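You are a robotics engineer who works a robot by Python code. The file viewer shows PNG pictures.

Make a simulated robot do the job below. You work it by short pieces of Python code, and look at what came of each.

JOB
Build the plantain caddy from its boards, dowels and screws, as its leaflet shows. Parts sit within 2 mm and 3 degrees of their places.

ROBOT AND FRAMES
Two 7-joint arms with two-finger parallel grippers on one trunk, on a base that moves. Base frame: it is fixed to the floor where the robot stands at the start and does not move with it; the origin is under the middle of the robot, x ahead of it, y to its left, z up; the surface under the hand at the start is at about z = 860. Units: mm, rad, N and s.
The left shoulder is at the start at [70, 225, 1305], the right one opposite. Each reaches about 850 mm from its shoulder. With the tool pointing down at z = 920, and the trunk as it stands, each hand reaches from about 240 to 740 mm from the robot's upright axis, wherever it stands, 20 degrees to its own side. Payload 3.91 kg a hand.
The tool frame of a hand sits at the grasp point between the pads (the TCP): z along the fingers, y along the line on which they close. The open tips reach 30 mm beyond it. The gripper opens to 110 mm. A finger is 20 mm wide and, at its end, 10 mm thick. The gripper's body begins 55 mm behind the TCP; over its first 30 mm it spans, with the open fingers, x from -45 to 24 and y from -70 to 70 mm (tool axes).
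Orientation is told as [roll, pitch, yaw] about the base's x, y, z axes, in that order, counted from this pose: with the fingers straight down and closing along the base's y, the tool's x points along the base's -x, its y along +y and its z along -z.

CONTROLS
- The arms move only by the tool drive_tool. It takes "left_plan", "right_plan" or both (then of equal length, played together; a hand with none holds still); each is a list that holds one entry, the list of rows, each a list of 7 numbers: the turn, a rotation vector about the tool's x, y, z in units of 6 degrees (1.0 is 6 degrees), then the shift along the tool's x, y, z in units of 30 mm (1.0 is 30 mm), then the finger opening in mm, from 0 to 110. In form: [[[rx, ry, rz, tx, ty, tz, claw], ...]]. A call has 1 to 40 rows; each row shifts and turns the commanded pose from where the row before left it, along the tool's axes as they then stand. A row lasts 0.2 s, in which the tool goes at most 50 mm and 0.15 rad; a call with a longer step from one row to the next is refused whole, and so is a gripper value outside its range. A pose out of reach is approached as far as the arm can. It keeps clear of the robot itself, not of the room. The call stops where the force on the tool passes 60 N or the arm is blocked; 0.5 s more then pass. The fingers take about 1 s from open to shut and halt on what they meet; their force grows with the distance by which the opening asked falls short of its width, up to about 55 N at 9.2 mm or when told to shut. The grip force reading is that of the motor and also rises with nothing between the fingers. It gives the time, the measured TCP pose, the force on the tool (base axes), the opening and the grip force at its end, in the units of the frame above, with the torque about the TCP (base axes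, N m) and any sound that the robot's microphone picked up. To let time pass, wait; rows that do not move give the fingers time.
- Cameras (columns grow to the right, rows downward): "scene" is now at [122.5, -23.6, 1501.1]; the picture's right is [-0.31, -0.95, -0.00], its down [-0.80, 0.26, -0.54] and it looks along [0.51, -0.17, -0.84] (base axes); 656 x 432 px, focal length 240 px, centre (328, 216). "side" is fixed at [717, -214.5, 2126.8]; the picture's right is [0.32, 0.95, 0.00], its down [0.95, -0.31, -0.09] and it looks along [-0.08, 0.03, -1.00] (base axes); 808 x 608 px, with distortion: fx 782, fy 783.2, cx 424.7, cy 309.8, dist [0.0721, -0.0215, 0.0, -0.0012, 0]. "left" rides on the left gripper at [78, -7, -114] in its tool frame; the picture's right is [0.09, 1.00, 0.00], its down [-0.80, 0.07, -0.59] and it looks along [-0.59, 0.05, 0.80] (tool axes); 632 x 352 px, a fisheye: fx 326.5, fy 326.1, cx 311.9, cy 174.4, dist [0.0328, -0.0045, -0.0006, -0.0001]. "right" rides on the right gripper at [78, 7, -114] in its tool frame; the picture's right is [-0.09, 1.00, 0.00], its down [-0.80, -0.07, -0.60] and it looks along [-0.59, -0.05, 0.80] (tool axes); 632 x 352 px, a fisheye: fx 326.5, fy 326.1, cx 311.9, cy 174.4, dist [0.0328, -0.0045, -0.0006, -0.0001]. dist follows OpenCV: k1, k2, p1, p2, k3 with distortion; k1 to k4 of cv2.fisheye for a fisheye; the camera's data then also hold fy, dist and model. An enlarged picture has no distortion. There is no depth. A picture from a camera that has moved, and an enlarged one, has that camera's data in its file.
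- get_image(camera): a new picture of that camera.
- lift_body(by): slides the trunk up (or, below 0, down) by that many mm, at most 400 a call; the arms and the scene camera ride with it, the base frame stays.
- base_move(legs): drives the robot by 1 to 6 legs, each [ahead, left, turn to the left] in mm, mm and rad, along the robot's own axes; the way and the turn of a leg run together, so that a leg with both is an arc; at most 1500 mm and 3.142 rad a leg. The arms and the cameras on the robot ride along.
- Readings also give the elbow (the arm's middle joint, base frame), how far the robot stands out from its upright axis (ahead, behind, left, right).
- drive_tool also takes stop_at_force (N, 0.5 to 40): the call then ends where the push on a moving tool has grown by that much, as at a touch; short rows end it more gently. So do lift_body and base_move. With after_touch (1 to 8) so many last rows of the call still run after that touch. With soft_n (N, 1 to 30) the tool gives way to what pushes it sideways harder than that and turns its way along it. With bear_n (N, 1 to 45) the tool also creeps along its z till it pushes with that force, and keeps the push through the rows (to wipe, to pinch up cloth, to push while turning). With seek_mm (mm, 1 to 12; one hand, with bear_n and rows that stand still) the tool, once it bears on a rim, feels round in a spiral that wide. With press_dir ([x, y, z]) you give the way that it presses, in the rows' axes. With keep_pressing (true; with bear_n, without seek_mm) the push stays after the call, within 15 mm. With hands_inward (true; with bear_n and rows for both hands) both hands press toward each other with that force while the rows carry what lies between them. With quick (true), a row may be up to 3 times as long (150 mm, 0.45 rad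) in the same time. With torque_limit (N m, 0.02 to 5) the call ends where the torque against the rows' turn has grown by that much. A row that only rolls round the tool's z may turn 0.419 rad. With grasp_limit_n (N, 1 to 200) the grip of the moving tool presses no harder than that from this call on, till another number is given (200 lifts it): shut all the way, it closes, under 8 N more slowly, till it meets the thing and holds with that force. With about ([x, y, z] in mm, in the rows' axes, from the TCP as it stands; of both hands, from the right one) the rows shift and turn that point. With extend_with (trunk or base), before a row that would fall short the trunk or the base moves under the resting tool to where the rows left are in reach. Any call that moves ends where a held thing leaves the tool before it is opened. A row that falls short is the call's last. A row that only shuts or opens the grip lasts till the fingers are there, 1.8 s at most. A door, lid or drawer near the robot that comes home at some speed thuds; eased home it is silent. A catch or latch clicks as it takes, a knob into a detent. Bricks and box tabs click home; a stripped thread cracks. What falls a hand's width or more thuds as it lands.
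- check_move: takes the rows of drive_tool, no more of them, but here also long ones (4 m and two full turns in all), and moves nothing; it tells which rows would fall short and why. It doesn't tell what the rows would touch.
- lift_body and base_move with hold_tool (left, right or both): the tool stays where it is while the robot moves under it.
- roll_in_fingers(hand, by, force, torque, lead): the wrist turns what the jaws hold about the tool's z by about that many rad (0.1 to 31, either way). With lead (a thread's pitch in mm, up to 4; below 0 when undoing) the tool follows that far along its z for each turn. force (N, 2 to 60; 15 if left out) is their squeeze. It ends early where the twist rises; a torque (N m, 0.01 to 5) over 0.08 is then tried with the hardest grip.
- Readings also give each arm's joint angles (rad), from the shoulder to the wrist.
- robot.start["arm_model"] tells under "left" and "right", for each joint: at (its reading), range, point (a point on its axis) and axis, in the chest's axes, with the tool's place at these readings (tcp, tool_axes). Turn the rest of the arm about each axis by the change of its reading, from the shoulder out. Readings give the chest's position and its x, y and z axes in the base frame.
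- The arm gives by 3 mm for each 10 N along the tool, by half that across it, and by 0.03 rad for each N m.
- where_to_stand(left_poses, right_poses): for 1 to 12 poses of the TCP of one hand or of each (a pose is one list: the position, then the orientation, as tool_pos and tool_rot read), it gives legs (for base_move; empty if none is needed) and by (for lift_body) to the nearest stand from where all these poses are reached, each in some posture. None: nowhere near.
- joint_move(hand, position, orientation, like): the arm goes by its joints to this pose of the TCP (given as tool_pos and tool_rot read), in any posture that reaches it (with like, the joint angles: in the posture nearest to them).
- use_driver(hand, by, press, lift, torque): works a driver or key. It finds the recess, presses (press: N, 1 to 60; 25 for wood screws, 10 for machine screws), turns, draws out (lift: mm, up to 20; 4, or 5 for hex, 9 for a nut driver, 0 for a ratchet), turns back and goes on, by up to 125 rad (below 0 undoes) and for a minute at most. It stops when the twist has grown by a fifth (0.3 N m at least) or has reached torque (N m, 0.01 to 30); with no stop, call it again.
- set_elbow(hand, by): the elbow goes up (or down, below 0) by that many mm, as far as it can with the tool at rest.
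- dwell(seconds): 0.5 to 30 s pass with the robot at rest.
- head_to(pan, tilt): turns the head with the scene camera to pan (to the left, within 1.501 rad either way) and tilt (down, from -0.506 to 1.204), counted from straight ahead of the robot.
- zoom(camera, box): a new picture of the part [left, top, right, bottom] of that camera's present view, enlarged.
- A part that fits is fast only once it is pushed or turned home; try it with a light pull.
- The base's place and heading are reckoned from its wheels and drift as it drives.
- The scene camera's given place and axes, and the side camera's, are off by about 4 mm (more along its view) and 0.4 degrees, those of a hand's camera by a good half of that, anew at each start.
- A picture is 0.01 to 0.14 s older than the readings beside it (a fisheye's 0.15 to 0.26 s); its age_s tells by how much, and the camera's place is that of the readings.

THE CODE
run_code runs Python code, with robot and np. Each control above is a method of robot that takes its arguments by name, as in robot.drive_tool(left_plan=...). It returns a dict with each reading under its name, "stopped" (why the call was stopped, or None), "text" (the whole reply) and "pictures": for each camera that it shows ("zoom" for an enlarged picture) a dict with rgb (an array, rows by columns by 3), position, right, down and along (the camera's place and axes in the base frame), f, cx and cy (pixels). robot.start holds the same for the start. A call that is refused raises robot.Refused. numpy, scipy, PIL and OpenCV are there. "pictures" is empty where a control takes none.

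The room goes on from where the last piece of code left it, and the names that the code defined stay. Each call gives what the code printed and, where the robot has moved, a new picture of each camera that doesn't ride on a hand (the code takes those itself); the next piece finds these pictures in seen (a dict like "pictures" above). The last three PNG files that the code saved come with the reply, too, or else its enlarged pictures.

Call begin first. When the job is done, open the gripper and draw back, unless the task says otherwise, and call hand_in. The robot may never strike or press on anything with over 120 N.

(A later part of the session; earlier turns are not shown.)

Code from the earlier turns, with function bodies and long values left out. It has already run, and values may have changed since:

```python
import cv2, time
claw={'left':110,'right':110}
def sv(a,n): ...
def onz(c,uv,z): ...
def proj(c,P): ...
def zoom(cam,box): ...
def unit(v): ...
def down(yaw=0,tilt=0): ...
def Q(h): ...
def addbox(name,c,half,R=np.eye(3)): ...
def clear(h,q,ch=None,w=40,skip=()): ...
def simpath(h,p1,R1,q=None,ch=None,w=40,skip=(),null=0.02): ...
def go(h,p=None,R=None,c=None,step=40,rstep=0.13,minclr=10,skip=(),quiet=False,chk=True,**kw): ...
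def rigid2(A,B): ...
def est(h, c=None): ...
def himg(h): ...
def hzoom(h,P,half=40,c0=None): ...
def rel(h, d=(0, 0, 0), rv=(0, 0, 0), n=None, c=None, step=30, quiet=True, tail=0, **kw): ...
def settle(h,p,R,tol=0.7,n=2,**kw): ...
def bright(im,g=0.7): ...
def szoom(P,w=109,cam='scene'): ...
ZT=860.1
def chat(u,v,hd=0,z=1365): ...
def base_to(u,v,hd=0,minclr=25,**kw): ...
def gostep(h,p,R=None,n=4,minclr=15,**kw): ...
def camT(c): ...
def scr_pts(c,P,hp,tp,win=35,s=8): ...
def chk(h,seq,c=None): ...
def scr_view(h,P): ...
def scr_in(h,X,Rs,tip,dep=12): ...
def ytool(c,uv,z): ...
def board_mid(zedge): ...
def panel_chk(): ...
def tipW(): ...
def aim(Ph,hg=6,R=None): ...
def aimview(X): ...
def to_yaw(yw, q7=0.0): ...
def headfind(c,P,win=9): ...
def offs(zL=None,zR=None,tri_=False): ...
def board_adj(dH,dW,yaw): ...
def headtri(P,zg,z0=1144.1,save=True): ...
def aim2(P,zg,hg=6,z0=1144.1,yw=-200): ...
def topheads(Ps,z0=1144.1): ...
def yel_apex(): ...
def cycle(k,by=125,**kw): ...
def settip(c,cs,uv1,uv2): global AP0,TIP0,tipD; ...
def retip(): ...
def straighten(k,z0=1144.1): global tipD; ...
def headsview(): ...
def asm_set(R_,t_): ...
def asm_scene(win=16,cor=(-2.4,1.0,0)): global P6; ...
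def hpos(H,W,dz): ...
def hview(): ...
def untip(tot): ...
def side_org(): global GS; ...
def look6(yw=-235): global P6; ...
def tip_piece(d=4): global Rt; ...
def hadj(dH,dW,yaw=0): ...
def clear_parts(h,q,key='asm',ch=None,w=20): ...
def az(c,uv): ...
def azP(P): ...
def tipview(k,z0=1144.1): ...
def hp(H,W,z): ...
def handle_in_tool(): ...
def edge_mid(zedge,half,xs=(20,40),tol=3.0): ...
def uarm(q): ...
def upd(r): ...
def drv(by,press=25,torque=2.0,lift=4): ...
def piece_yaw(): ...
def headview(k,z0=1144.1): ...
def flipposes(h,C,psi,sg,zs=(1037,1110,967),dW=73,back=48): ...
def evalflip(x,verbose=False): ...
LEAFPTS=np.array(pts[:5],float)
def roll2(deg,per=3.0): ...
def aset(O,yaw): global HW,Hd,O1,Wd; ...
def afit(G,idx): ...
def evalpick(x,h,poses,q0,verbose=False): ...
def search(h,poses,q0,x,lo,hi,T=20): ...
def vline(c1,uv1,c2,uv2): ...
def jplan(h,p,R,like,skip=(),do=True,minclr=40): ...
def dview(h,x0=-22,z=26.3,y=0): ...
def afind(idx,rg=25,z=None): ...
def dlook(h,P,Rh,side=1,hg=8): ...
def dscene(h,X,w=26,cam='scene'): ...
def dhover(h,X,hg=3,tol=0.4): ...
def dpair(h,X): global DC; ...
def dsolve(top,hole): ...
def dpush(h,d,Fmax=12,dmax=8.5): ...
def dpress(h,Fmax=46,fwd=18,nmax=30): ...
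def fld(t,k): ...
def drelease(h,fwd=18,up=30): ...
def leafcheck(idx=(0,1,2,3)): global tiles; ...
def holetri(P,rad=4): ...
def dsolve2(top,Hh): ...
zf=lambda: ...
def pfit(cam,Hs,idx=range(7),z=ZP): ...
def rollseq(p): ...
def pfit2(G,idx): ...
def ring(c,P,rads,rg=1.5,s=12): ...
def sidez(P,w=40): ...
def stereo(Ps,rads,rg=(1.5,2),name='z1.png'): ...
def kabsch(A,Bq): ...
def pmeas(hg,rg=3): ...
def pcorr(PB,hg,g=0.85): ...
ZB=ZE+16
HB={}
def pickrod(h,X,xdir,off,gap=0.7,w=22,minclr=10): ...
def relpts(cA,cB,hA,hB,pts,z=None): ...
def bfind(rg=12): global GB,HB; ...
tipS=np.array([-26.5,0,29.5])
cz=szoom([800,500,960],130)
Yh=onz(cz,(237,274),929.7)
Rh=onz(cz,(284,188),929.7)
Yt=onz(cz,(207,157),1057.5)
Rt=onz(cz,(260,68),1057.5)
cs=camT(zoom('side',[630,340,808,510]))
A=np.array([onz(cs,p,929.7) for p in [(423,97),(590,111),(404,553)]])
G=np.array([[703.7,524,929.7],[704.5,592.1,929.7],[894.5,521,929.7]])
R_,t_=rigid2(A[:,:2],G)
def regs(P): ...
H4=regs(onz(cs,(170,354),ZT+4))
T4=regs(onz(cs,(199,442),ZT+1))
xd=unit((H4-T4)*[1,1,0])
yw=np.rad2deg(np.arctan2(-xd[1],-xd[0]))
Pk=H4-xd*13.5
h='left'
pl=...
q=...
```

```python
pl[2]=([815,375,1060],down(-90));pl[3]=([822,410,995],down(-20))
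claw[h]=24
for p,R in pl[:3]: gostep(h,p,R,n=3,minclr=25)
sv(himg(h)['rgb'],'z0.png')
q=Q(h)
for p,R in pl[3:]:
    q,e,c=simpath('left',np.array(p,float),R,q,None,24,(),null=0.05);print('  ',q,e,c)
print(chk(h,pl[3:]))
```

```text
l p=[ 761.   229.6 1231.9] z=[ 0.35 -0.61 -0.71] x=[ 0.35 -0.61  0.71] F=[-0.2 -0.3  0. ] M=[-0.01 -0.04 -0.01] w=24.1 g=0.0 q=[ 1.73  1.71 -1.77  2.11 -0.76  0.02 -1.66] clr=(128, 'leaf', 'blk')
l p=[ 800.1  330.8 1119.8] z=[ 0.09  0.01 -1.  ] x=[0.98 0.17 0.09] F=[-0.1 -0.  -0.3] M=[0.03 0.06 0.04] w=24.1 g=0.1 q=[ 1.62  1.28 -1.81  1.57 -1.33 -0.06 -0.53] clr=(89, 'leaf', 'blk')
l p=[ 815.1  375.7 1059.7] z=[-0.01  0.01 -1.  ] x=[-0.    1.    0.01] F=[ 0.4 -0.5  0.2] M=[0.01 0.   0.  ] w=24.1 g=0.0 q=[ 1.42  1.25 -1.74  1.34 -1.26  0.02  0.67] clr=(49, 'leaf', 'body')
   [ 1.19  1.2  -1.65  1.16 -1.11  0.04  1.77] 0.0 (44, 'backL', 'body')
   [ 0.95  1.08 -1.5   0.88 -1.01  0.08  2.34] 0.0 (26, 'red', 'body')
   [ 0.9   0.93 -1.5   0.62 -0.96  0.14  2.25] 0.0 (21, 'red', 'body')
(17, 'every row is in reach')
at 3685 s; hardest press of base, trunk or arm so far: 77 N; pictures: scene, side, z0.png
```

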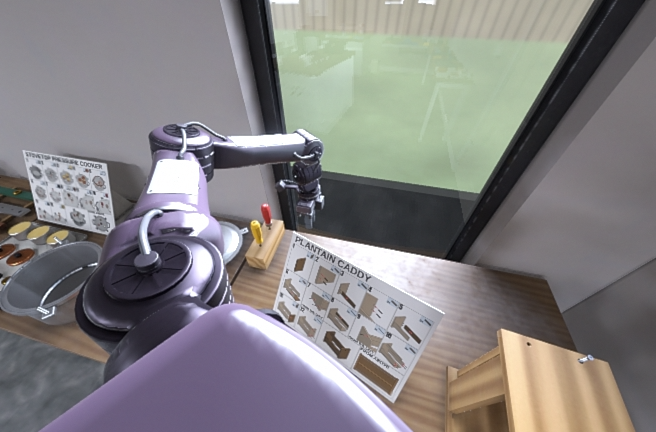

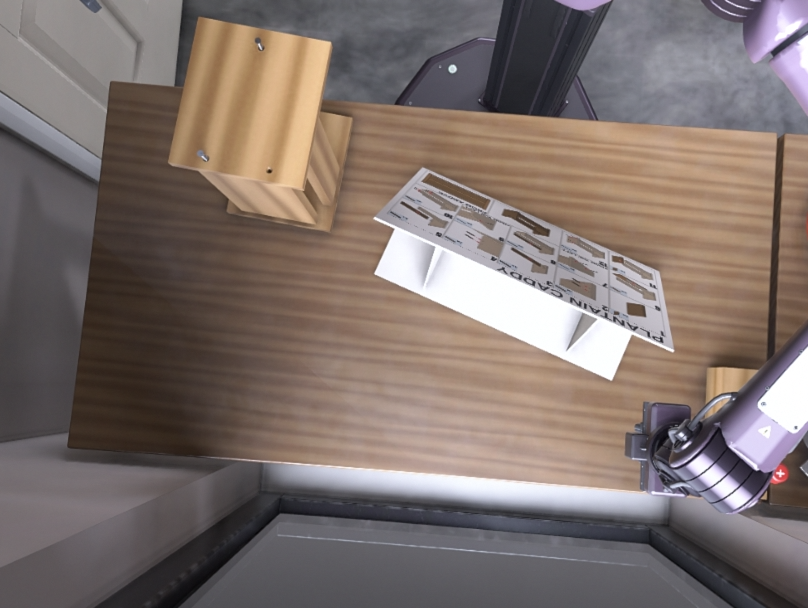

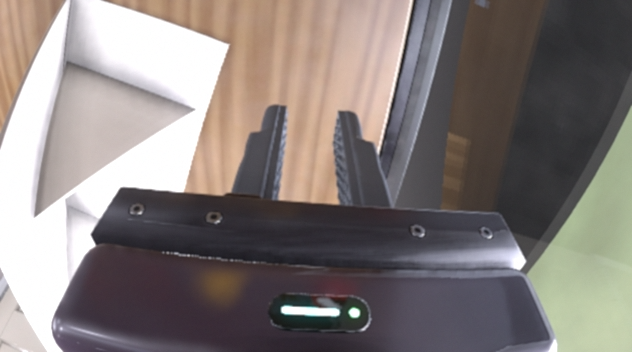

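```python
for p,R in pl[3:5]: gostep(h,p,R,n=3,minclr=18)
P=(H4+T4)/2;P[2]=ZT+3;c=scr_view(h,P)
sv(himg(h)['rgb'],'z0.png')
```

```text
l p=[821.3 409.3 995.3] z=[-0.01  0.   -1.  ] x=[-0.94  0.34  0.01] F=[-0.3 -0.1 -0.4] M=[-0.01 -0.03 -0.02] w=24.1 g=0.0 q=[ 1.19  1.2  -1.65  1.16 -1.12  0.04  1.77] clr=(46, 'leaf', 'cam')
l p=[828.3 441.1 927.7] z=[ 0.01 -0.   -1.  ] x=[-0.93 -0.38 -0.  ] F=[-0.6 -0.6  0.4] M=[-0.02 -0.04 -0.04] w=24.1 g=0.1 q=[ 0.95  1.1  -1.52  0.9  -0.99  0.09  2.35] clr=(24, 'red', 'body')
at 3692 s; hardest press of base, trunk or arm so far: 77 N; pictures: scene, side, z1.png, z0.png
```

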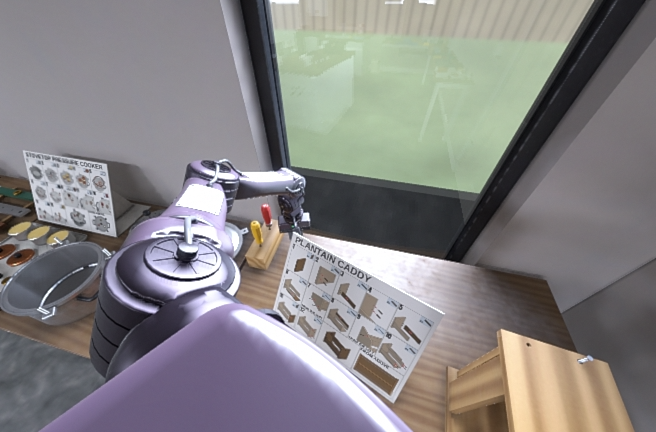

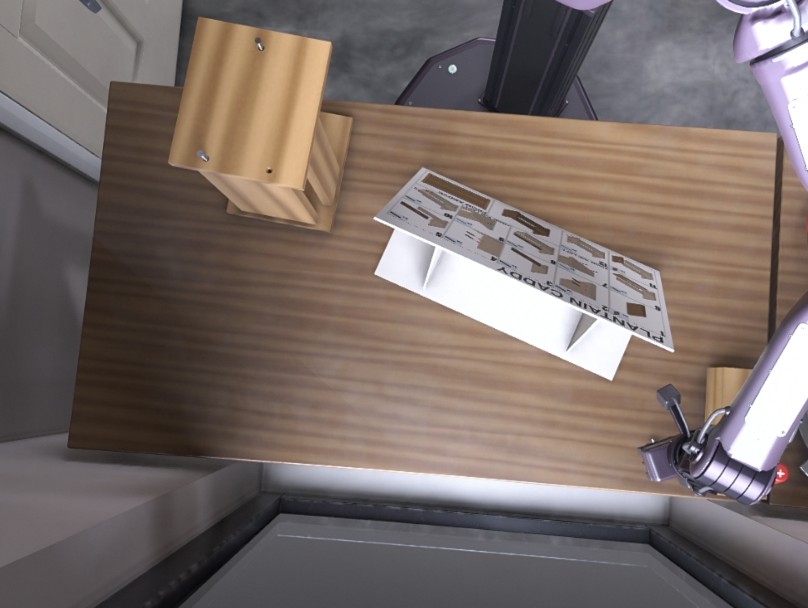

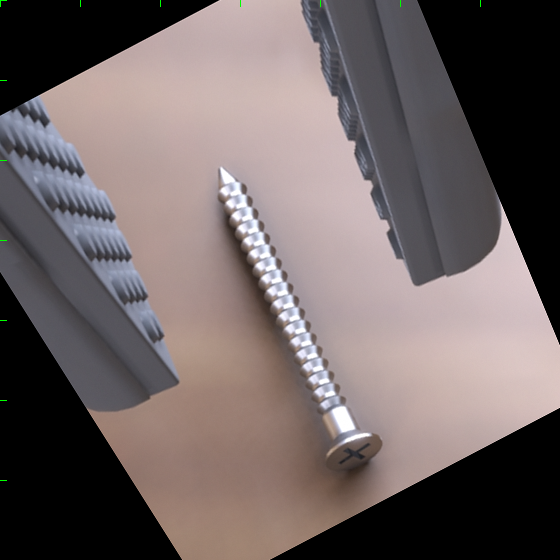

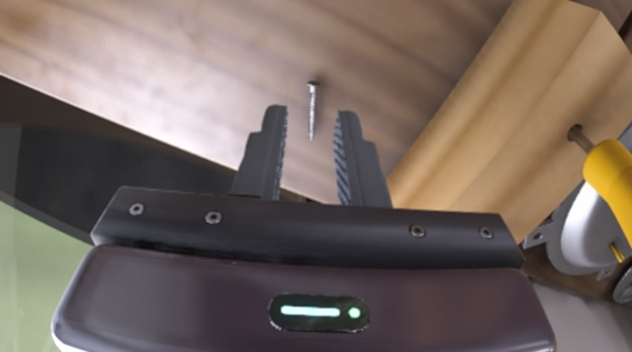

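```python
Hh,Tt=scr_pts(c,P,(354,453),(221,167))
pickrod(h,Hh,Hh-Tt,-13.5,gap=0.5,w=18,minclr=15)
pe,Re=est(h);cz=hzoom(h,pe+Re@[-5,0,28],35);sv(bright(cz['rgb']),'z1.png')
```

```text
head [819.02 437.84 863.8 ] tip [855.65 454.91 861.9 ] len 40.45534803411458
touch [831.23 444.21 890.04] True
grip 2.5 55.2 [0.09 0.21 0.28]
l p=[830.7 443.5 931.1] z=[-0.01 -0.   -1.  ] x=[-0.91 -0.42  0.01] F=[-0.1 -0.5 -0.6] M=[-0.02  0.02  0.  ] w=2.5 g=55.0 q=[ 1.    1.09 -1.57  0.89 -1.01  0.11  2.41] clr=(23, 'red', 'body')
at 3698 s; hardest press of base, trunk or arm so far: 77 N; pictures: scene, side, z1.png
```

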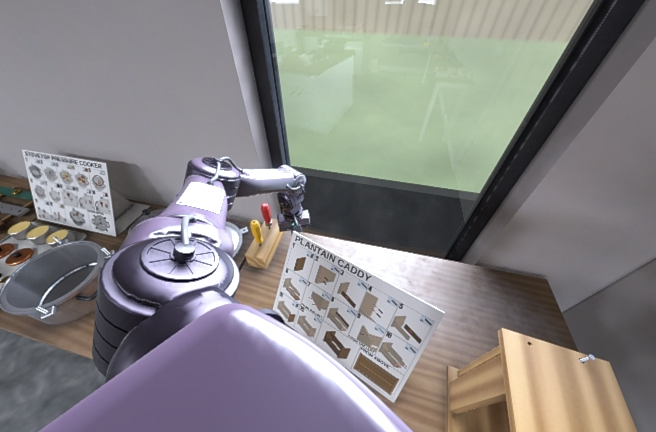

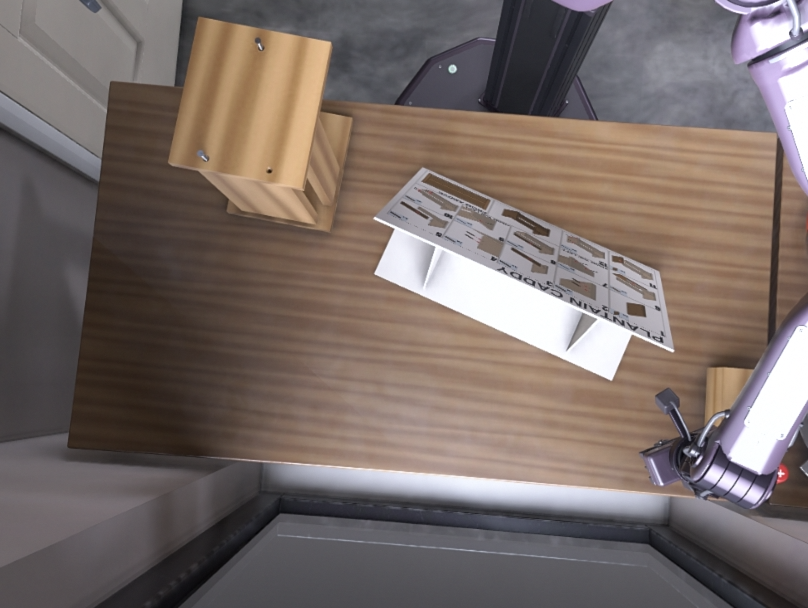

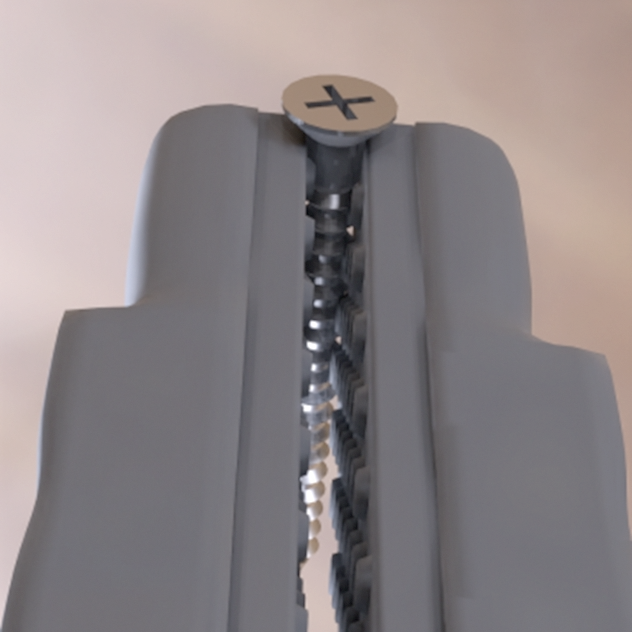

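```python
for p,R in pl[3::-1]: gostep(h,p,R,n=3,minclr=18)
gostep(h,[630,240,1305],down(-287,-86.3),n=3,minclr=30)
P1=HB[1]-[2.5,0,0];Rs=down(-262,-86.3)
poses=[(P1+[0,0,90]-Rs@tipS,Rs,('asm',)),(P1+[0,0,-15]-Rs@tipS,Rs,('asm',)),(P1+[0,0,-15]-Rs@tipS-Rs[:,2]*35,Rs,('asm',))]
for x in [(10,-20,0,1431),(60,15,0,1431),(60,15,-15,1431),(60,50,-25,1431),(100,6,-31,1431),(60,80,-20,1431),(30,60,-10,1431)]:
    print(x,evalpick(np.array(x,float),h,poses,Q(h)),clear('right',Q('right'),chat(*x)))
sv(himg(h)['rgb'],'z0.png')
```

```text
l p=[821.2 408.4 996.6] z=[ 0.  0. -1.] x=[-0.94  0.35  0.  ] F=[0.7 0.2 0.2] M=[ 0.   -0.03 -0.02] w=2.5 g=55.0 q=[ 1.18  1.22 -1.62  1.19 -1.13  0.03  1.76] clr=(47, 'leaf', 'cam')
l p=[ 813.8  374.9 1059.5] z=[-0. -0. -1.] x=[ 0.  1. -0.] F=[-0.  -0.2  0.4] M=[ 0.    0.02 -0.01] w=2.5 g=55.1 q=[ 1.45  1.26 -1.76  1.36 -1.25  0.03  0.68] clr=(48, 'leaf', 'body')
l p=[ 800.2  331.  1121.6] z=[ 0.09  0.01 -1.  ] x=[0.98 0.17 0.09] F=[0.  0.4 0. ] M=[-0.    0.03  0.01] w=2.5 g=55.9 q=[ 1.58  1.29 -1.74  1.58 -1.36 -0.07 -0.54] clr=(90, 'leaf', 'blk')
l p=[ 760.   231.4 1230.2] z=[ 0.35 -0.62 -0.7 ] x=[ 0.35 -0.61  0.71] F=[-1.4 -0.7  0.1] M=[-0.05 -0.01 -0.02] w=2.5 g=54.3 q=[ 1.59  1.72 -1.63  2.11 -0.75  0.04 -1.64] clr=(127, 'leaf', 'blk')
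l p=[ 629.2  240.6 1306. ] z=[-0.29 -0.95 -0.06] x=[-0.02 -0.06  1.  ] F=[-0.1 -0.6  0. ] M=[ 0.03 -0.01  0.  ] w=2.5 g=55.2 q=[ 1.57  1.94 -1.87  2.09 -0.2   1.11 -2.05] clr=(129, 'leaf', 'blk')
(10, -20, 0, 1431) (22, (22, 'leaf', 'body', 1), np.float64(0.58), np.float64(0.0)) (36, 'wall', 'upper')
(60, 15, 0, 1431) (22, (22, 'leaf', 'body', 1), np.float64(0.56), np.float64(0.0)) (71, 'wall', 'upper')
(60, 15, -15, 1431) (22, (22, 'leaf', 'body', 1), np.float64(0.37), np.float64(0.0)) (-9, 'wall', 'wrist')
(60, 50, -25, 1431) (22, (22, 'leaf', 'body', 1), np.float64(0.29), np.float64(0.0)) (-10, 'wall', 'wrist')
(100, 6, -31, 1431) (np.float64(8.798660108687972), (22, 'leaf', 'body', 1), np.float64(0.04), np.float64(0.0)) (-67, 'wall', 'wrist')
(60, 80, -20, 1431) (22, (22, 'leaf', 'body', 1), np.float64(0.41), np.float64(0.0)) (36, 'wall', 'wrist')
(30, 60, -10, 1431) (22, (22, 'leaf', 'body', 1), np.float64(0.55), np.float64(0.0)) (62, 'wall', 'wrist')
at 3717 s; hardest press of base, trunk or arm so far: 77 N; pictures: scene, side, z0.png
```

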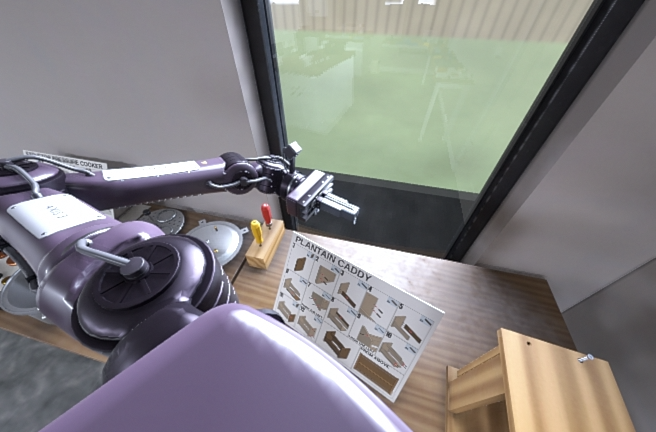

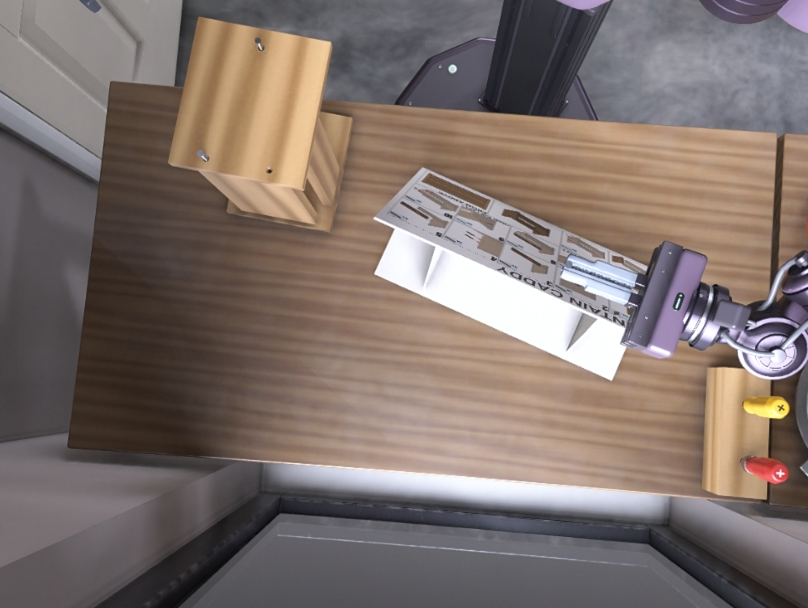

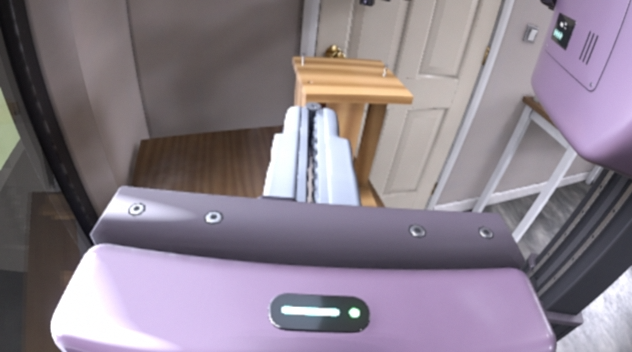

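```python
base_to(55,40,0)
upd(robot.head_to(pan=-0.4,tilt=0.85))
bfind(25);print(HB)
cz=szoom(LEAFPTS[2],60);im=cz['rgb'].copy();cv2.circle(im,tuple(np.int32(proj(cz,LEAFPTS[2]))),3,(0,255,0),-1);sv(im,'z1.png')
```

```text
base [53.7 43.1 -0.3] (92, 'wall', 'wrist', 'right') None
[4.5, 4.0, 4.1] [[-4.3, -4.9], [-3.5, -4.4], [-3.2, -2.1]]
O [ 510.81 -188.82 1144.1 ] yaw -7.75 resid(H,W) [[-0.15, -0.37], [0.37, 0.23], [-0.22, 0.14]]
{0: array([ 492.53, -226.71, 1160.1 ]), 1: array([ 503.32, -147.44, 1160.1 ]), 6: array([ 347.12, -166.54, 1160.1 ])}
at 3722 s; hardest press of base, trunk or arm so far: 77 N; pictures: scene, side, z0.png, z1.png
```

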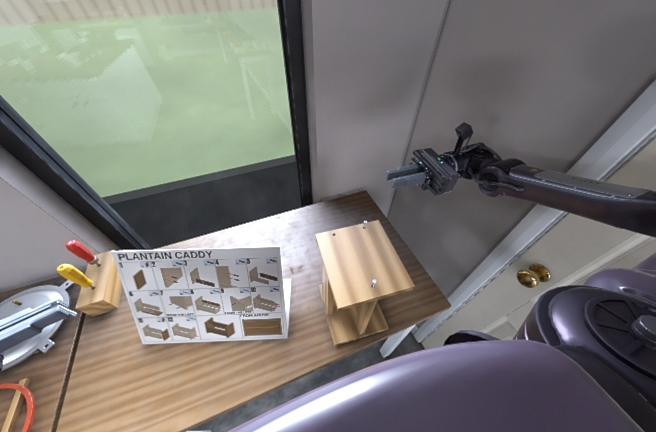

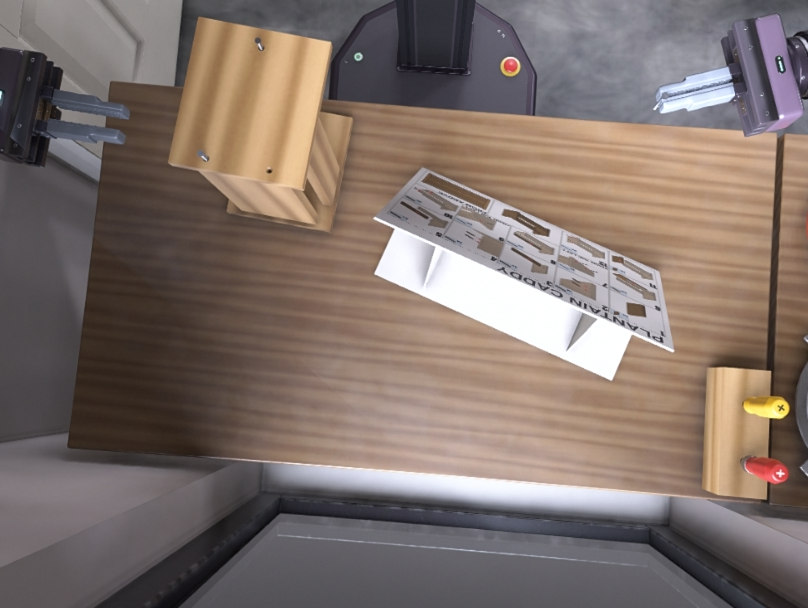

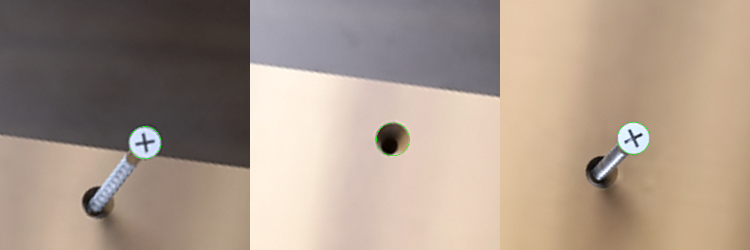

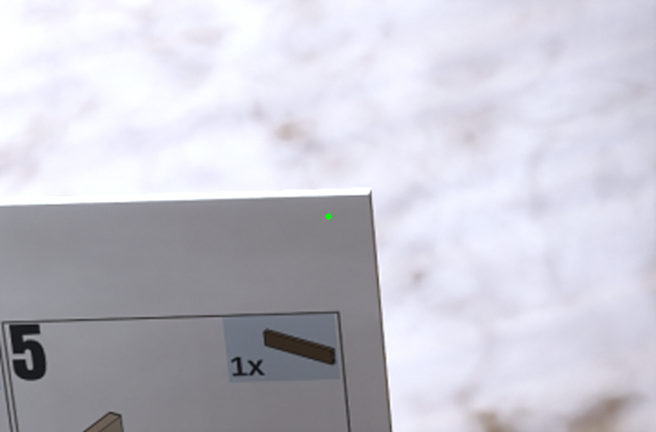

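```python
P1=HB[1]-[2.5,0,0];Rs=down(-260,-86.3)
gostep(h,P1+[0,0,85]-Rs@tipS,Rs,n=4,minclr=20)
go(h,P1+[0,0,14]-Rs@tipS,Rs,skip=('asm',));pe,Re=settle(h,P1+[0,0,8]-Rs@tipS,Rs);print(pe+Re@tipS-P1)
cA=szoom(HB[1]+[0,0,14],40);cB=szoom(HB[1]+[0,0,14],50,'side')
sv(cA['rgb'],'z0.png');sv(cB['rgb'],'z1.png')
```

```text
l p=[ 495.4 -119.8 1275.2] z=[ 0.17 -0.98 -0.06] x=[ 0.01 -0.06  1.  ] F=[-0.4  0.   0. ] M=[ 0.   -0.03 -0.02] w=2.5 g=55.0 q=[ 1.43  0.56 -1.89  1.93  0.27  0.02 -1.83] clr=(66, 'asm', 'blk')
l p=[ 496.8 -118.3 1203. ] z=[ 0.18 -0.98 -0.07] x=[ 0.01 -0.07  1.  ] F=[-0.4 -0.6  0.6] M=[-0.01 -0.   -0.04] w=2.5 g=55.5 q=[ 1.28  0.51 -1.95  1.8   0.35  0.1  -1.94] clr=(7, 'asm', 'fing')
[ 0.18 -0.26  8.97]
at 3731 s; hardest press of base, trunk or arm so far: 77 N; pictures: scene, side, z0.png, z1.png
```

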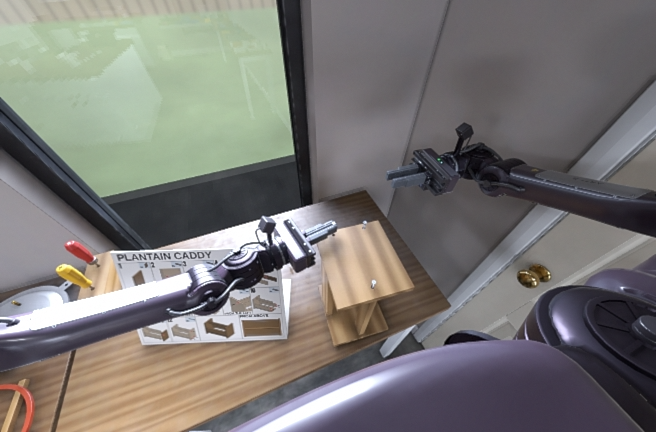

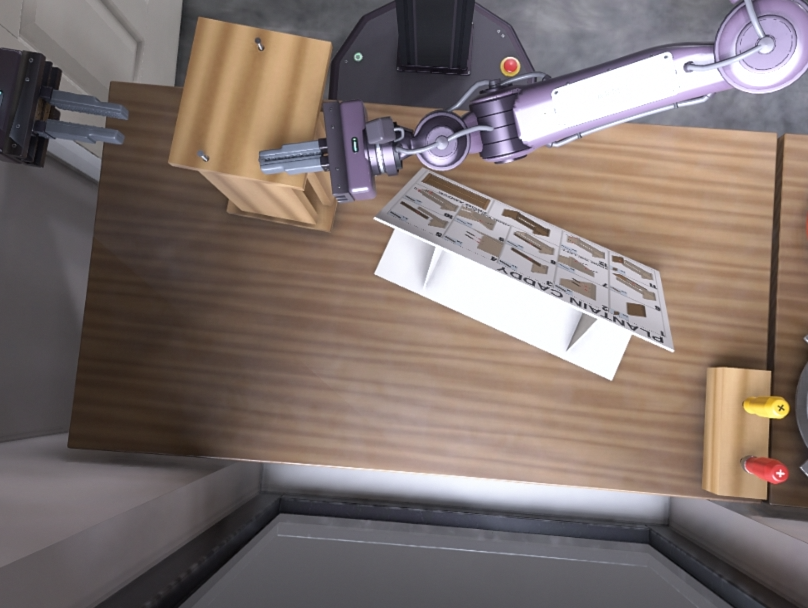

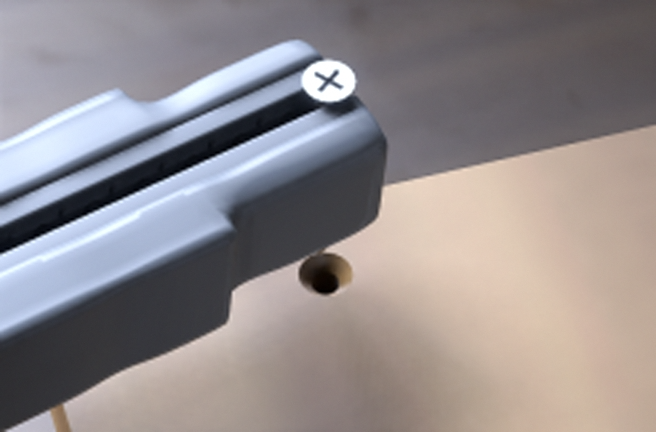

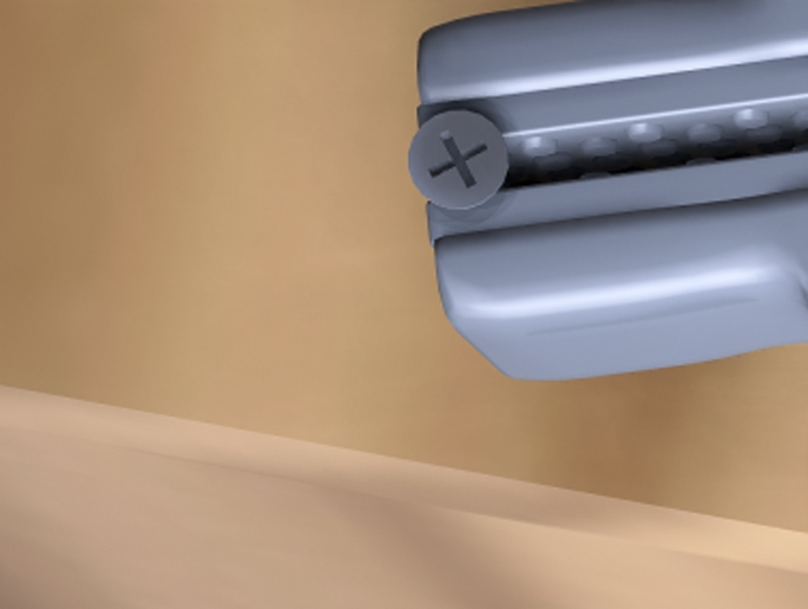

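```python
pe0,Re0=est(h)
rel(h,-Re0[:,2]*22+[0,0,8],n=2,tail=2)
cB0=szoom(HB[1]+[0,0,14],50,'side')
rel(h,Re0[:,2]*22,n=2,tail=1);rel(h,[0,0,-8],n=2,tail=2)
cA=szoom(HB[1]+[0,0,14],40);cB=szoom(HB[1]+[0,0,14],50,'side')
sv(cB0['rgb'],'z2.png');sv(cA['rgb'],'z0.png');sv(cB['rgb'],'z1.png')
```

```text
at 3734 s; hardest press of base, trunk or arm so far: 77 N; pictures: scene, side, z2.png, z0.png, z1.png
```

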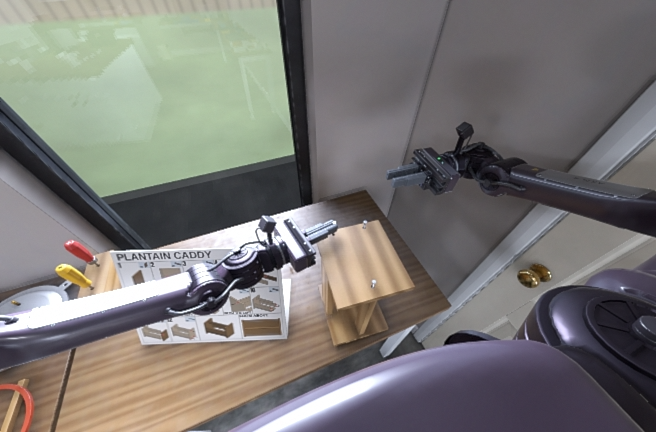

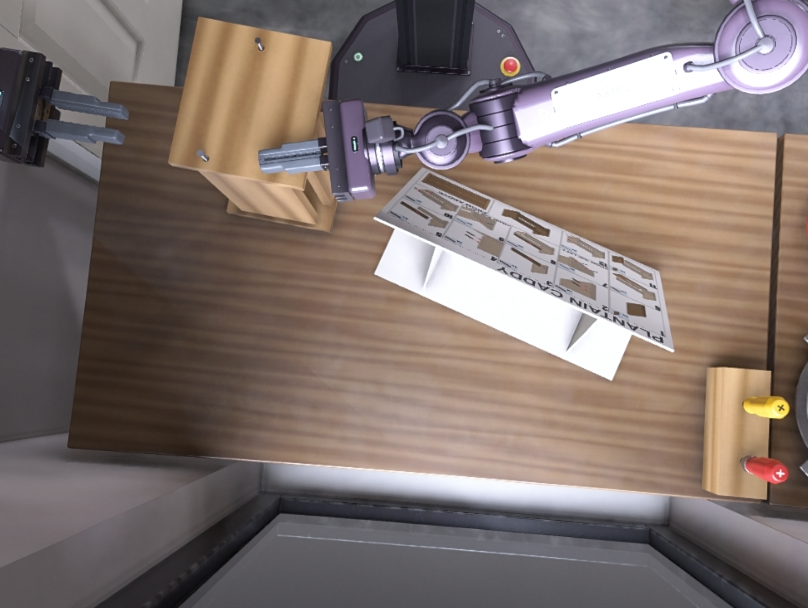

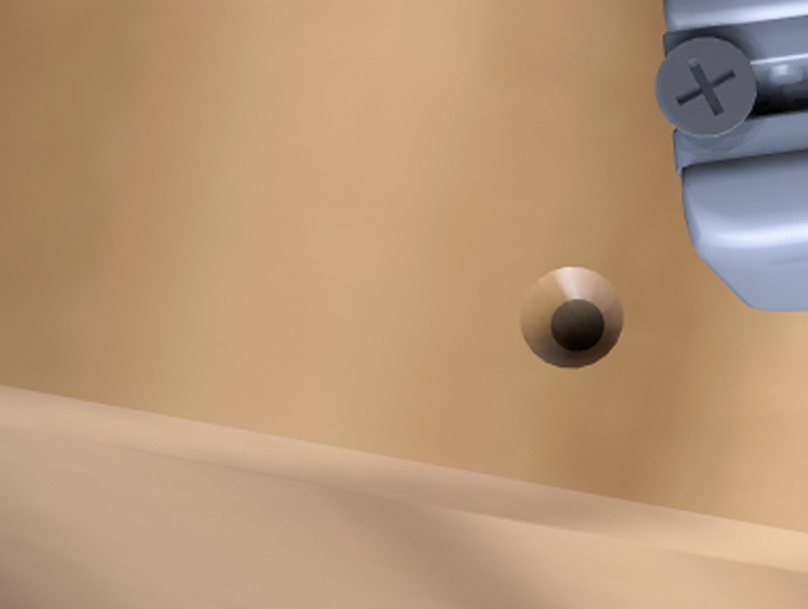

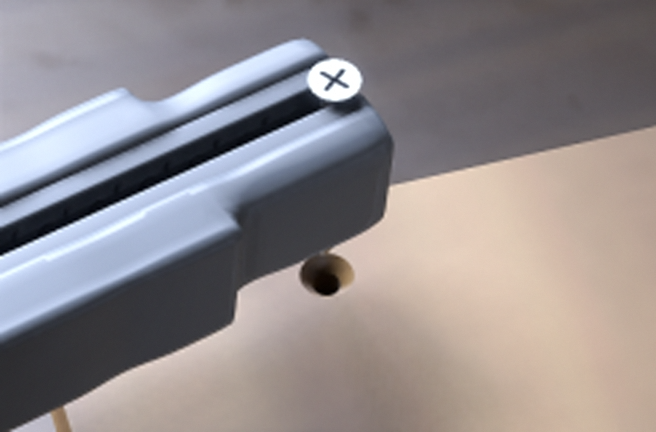

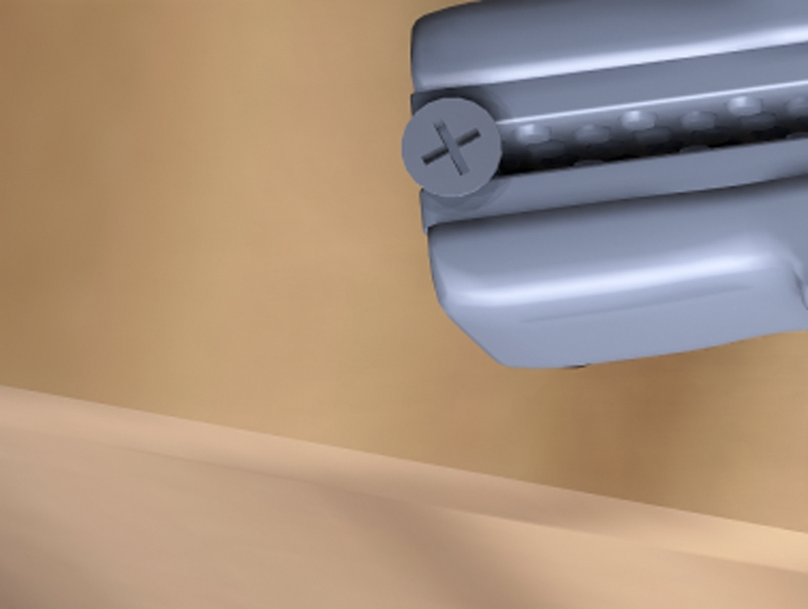

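```python
o=relpts(cA,cB,(327,274),(572,317),[((335,78),(451.5,146.5))])
Ha=onz(cA,(327,274),ZB);t=onz(cA,(324,254),ZB+o[0][2]-40)-Ha;print('tip',t,unit(o[0]-t))
pe,Re=est(h);print(Re[:,0],pe+Re@tipS-P1)
sv(cv2.resize(cA['rgb'][30:330,220:440],None,fx=3,fy=3,interpolation=cv2.INTER_CUBIC),'z0.png')
```

```text
[-0.56  0.02 48.14] [0.1 0.1]
tip [-1.82  1.48  8.14] [ 0.03 -0.04  1.  ]
[ 0.01 -0.07  1.  ] [-0.87 -0.06  9.87]
at 3734 s; hardest press of base, trunk or arm so far: 77 N; pictures: z0.png
```

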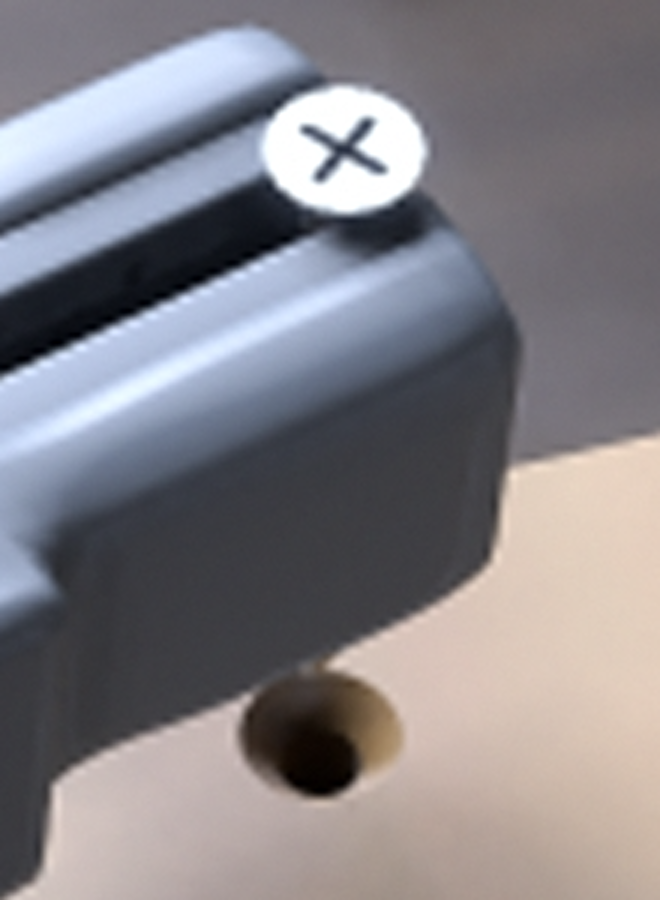

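```python
t=np.array([-0.8,0.9,8.1]);X=pe+Re@tipS-t;print(X)
scr_in(h,X,Re,tipS,dep=13.5)
cA=szoom(HB[1]+[0,0,14],40);cB=szoom(HB[1]+[0,0,14],50,'side')
sv(cA['rgb'],'z0.png');sv(cB['rgb'],'z1.png')
```

```text
[ 500.75 -148.4  1161.87]
err [-0.65 -1.07 -3.54]
[-0.05  0.57 -1.92] [ 0.11 -0.22 -0.13]
[-0.06  0.65 -0.71] [-0.16 -0.24  0.12]
[-0.33  0.01  0.73] [ 0.22  0.28 -0.32]
[ 0.42 -1.12  2.14] [-0.01  0.15 -0.28]
[0.59 0.69 4.74] [-0.03  0.12 -0.27]
[ 0.25 -0.63  5.43] [-0.2  -0.5  -0.08]
[-0.05 -0.36  7.3 ] [0.11 0.93 0.11]
[0.21 0.11 8.29] [-0.4  -0.02  0.26]
[ 0.48 -0.05  9.92] [-0.08  0.11 -0.21]
[-0.68 -0.01 10.8 ] [0.12 0.11 0.26]
[-0.41 -1.09 13.33] [-0.02  1.03  0.35]
[ 0.31 -0.31 14.5 ] [-0.12 -0.41 -0.01]
at 3750 s; hardest press of base, trunk or arm so far: 77 N; pictures: scene, side, z0.png, z1.png
```

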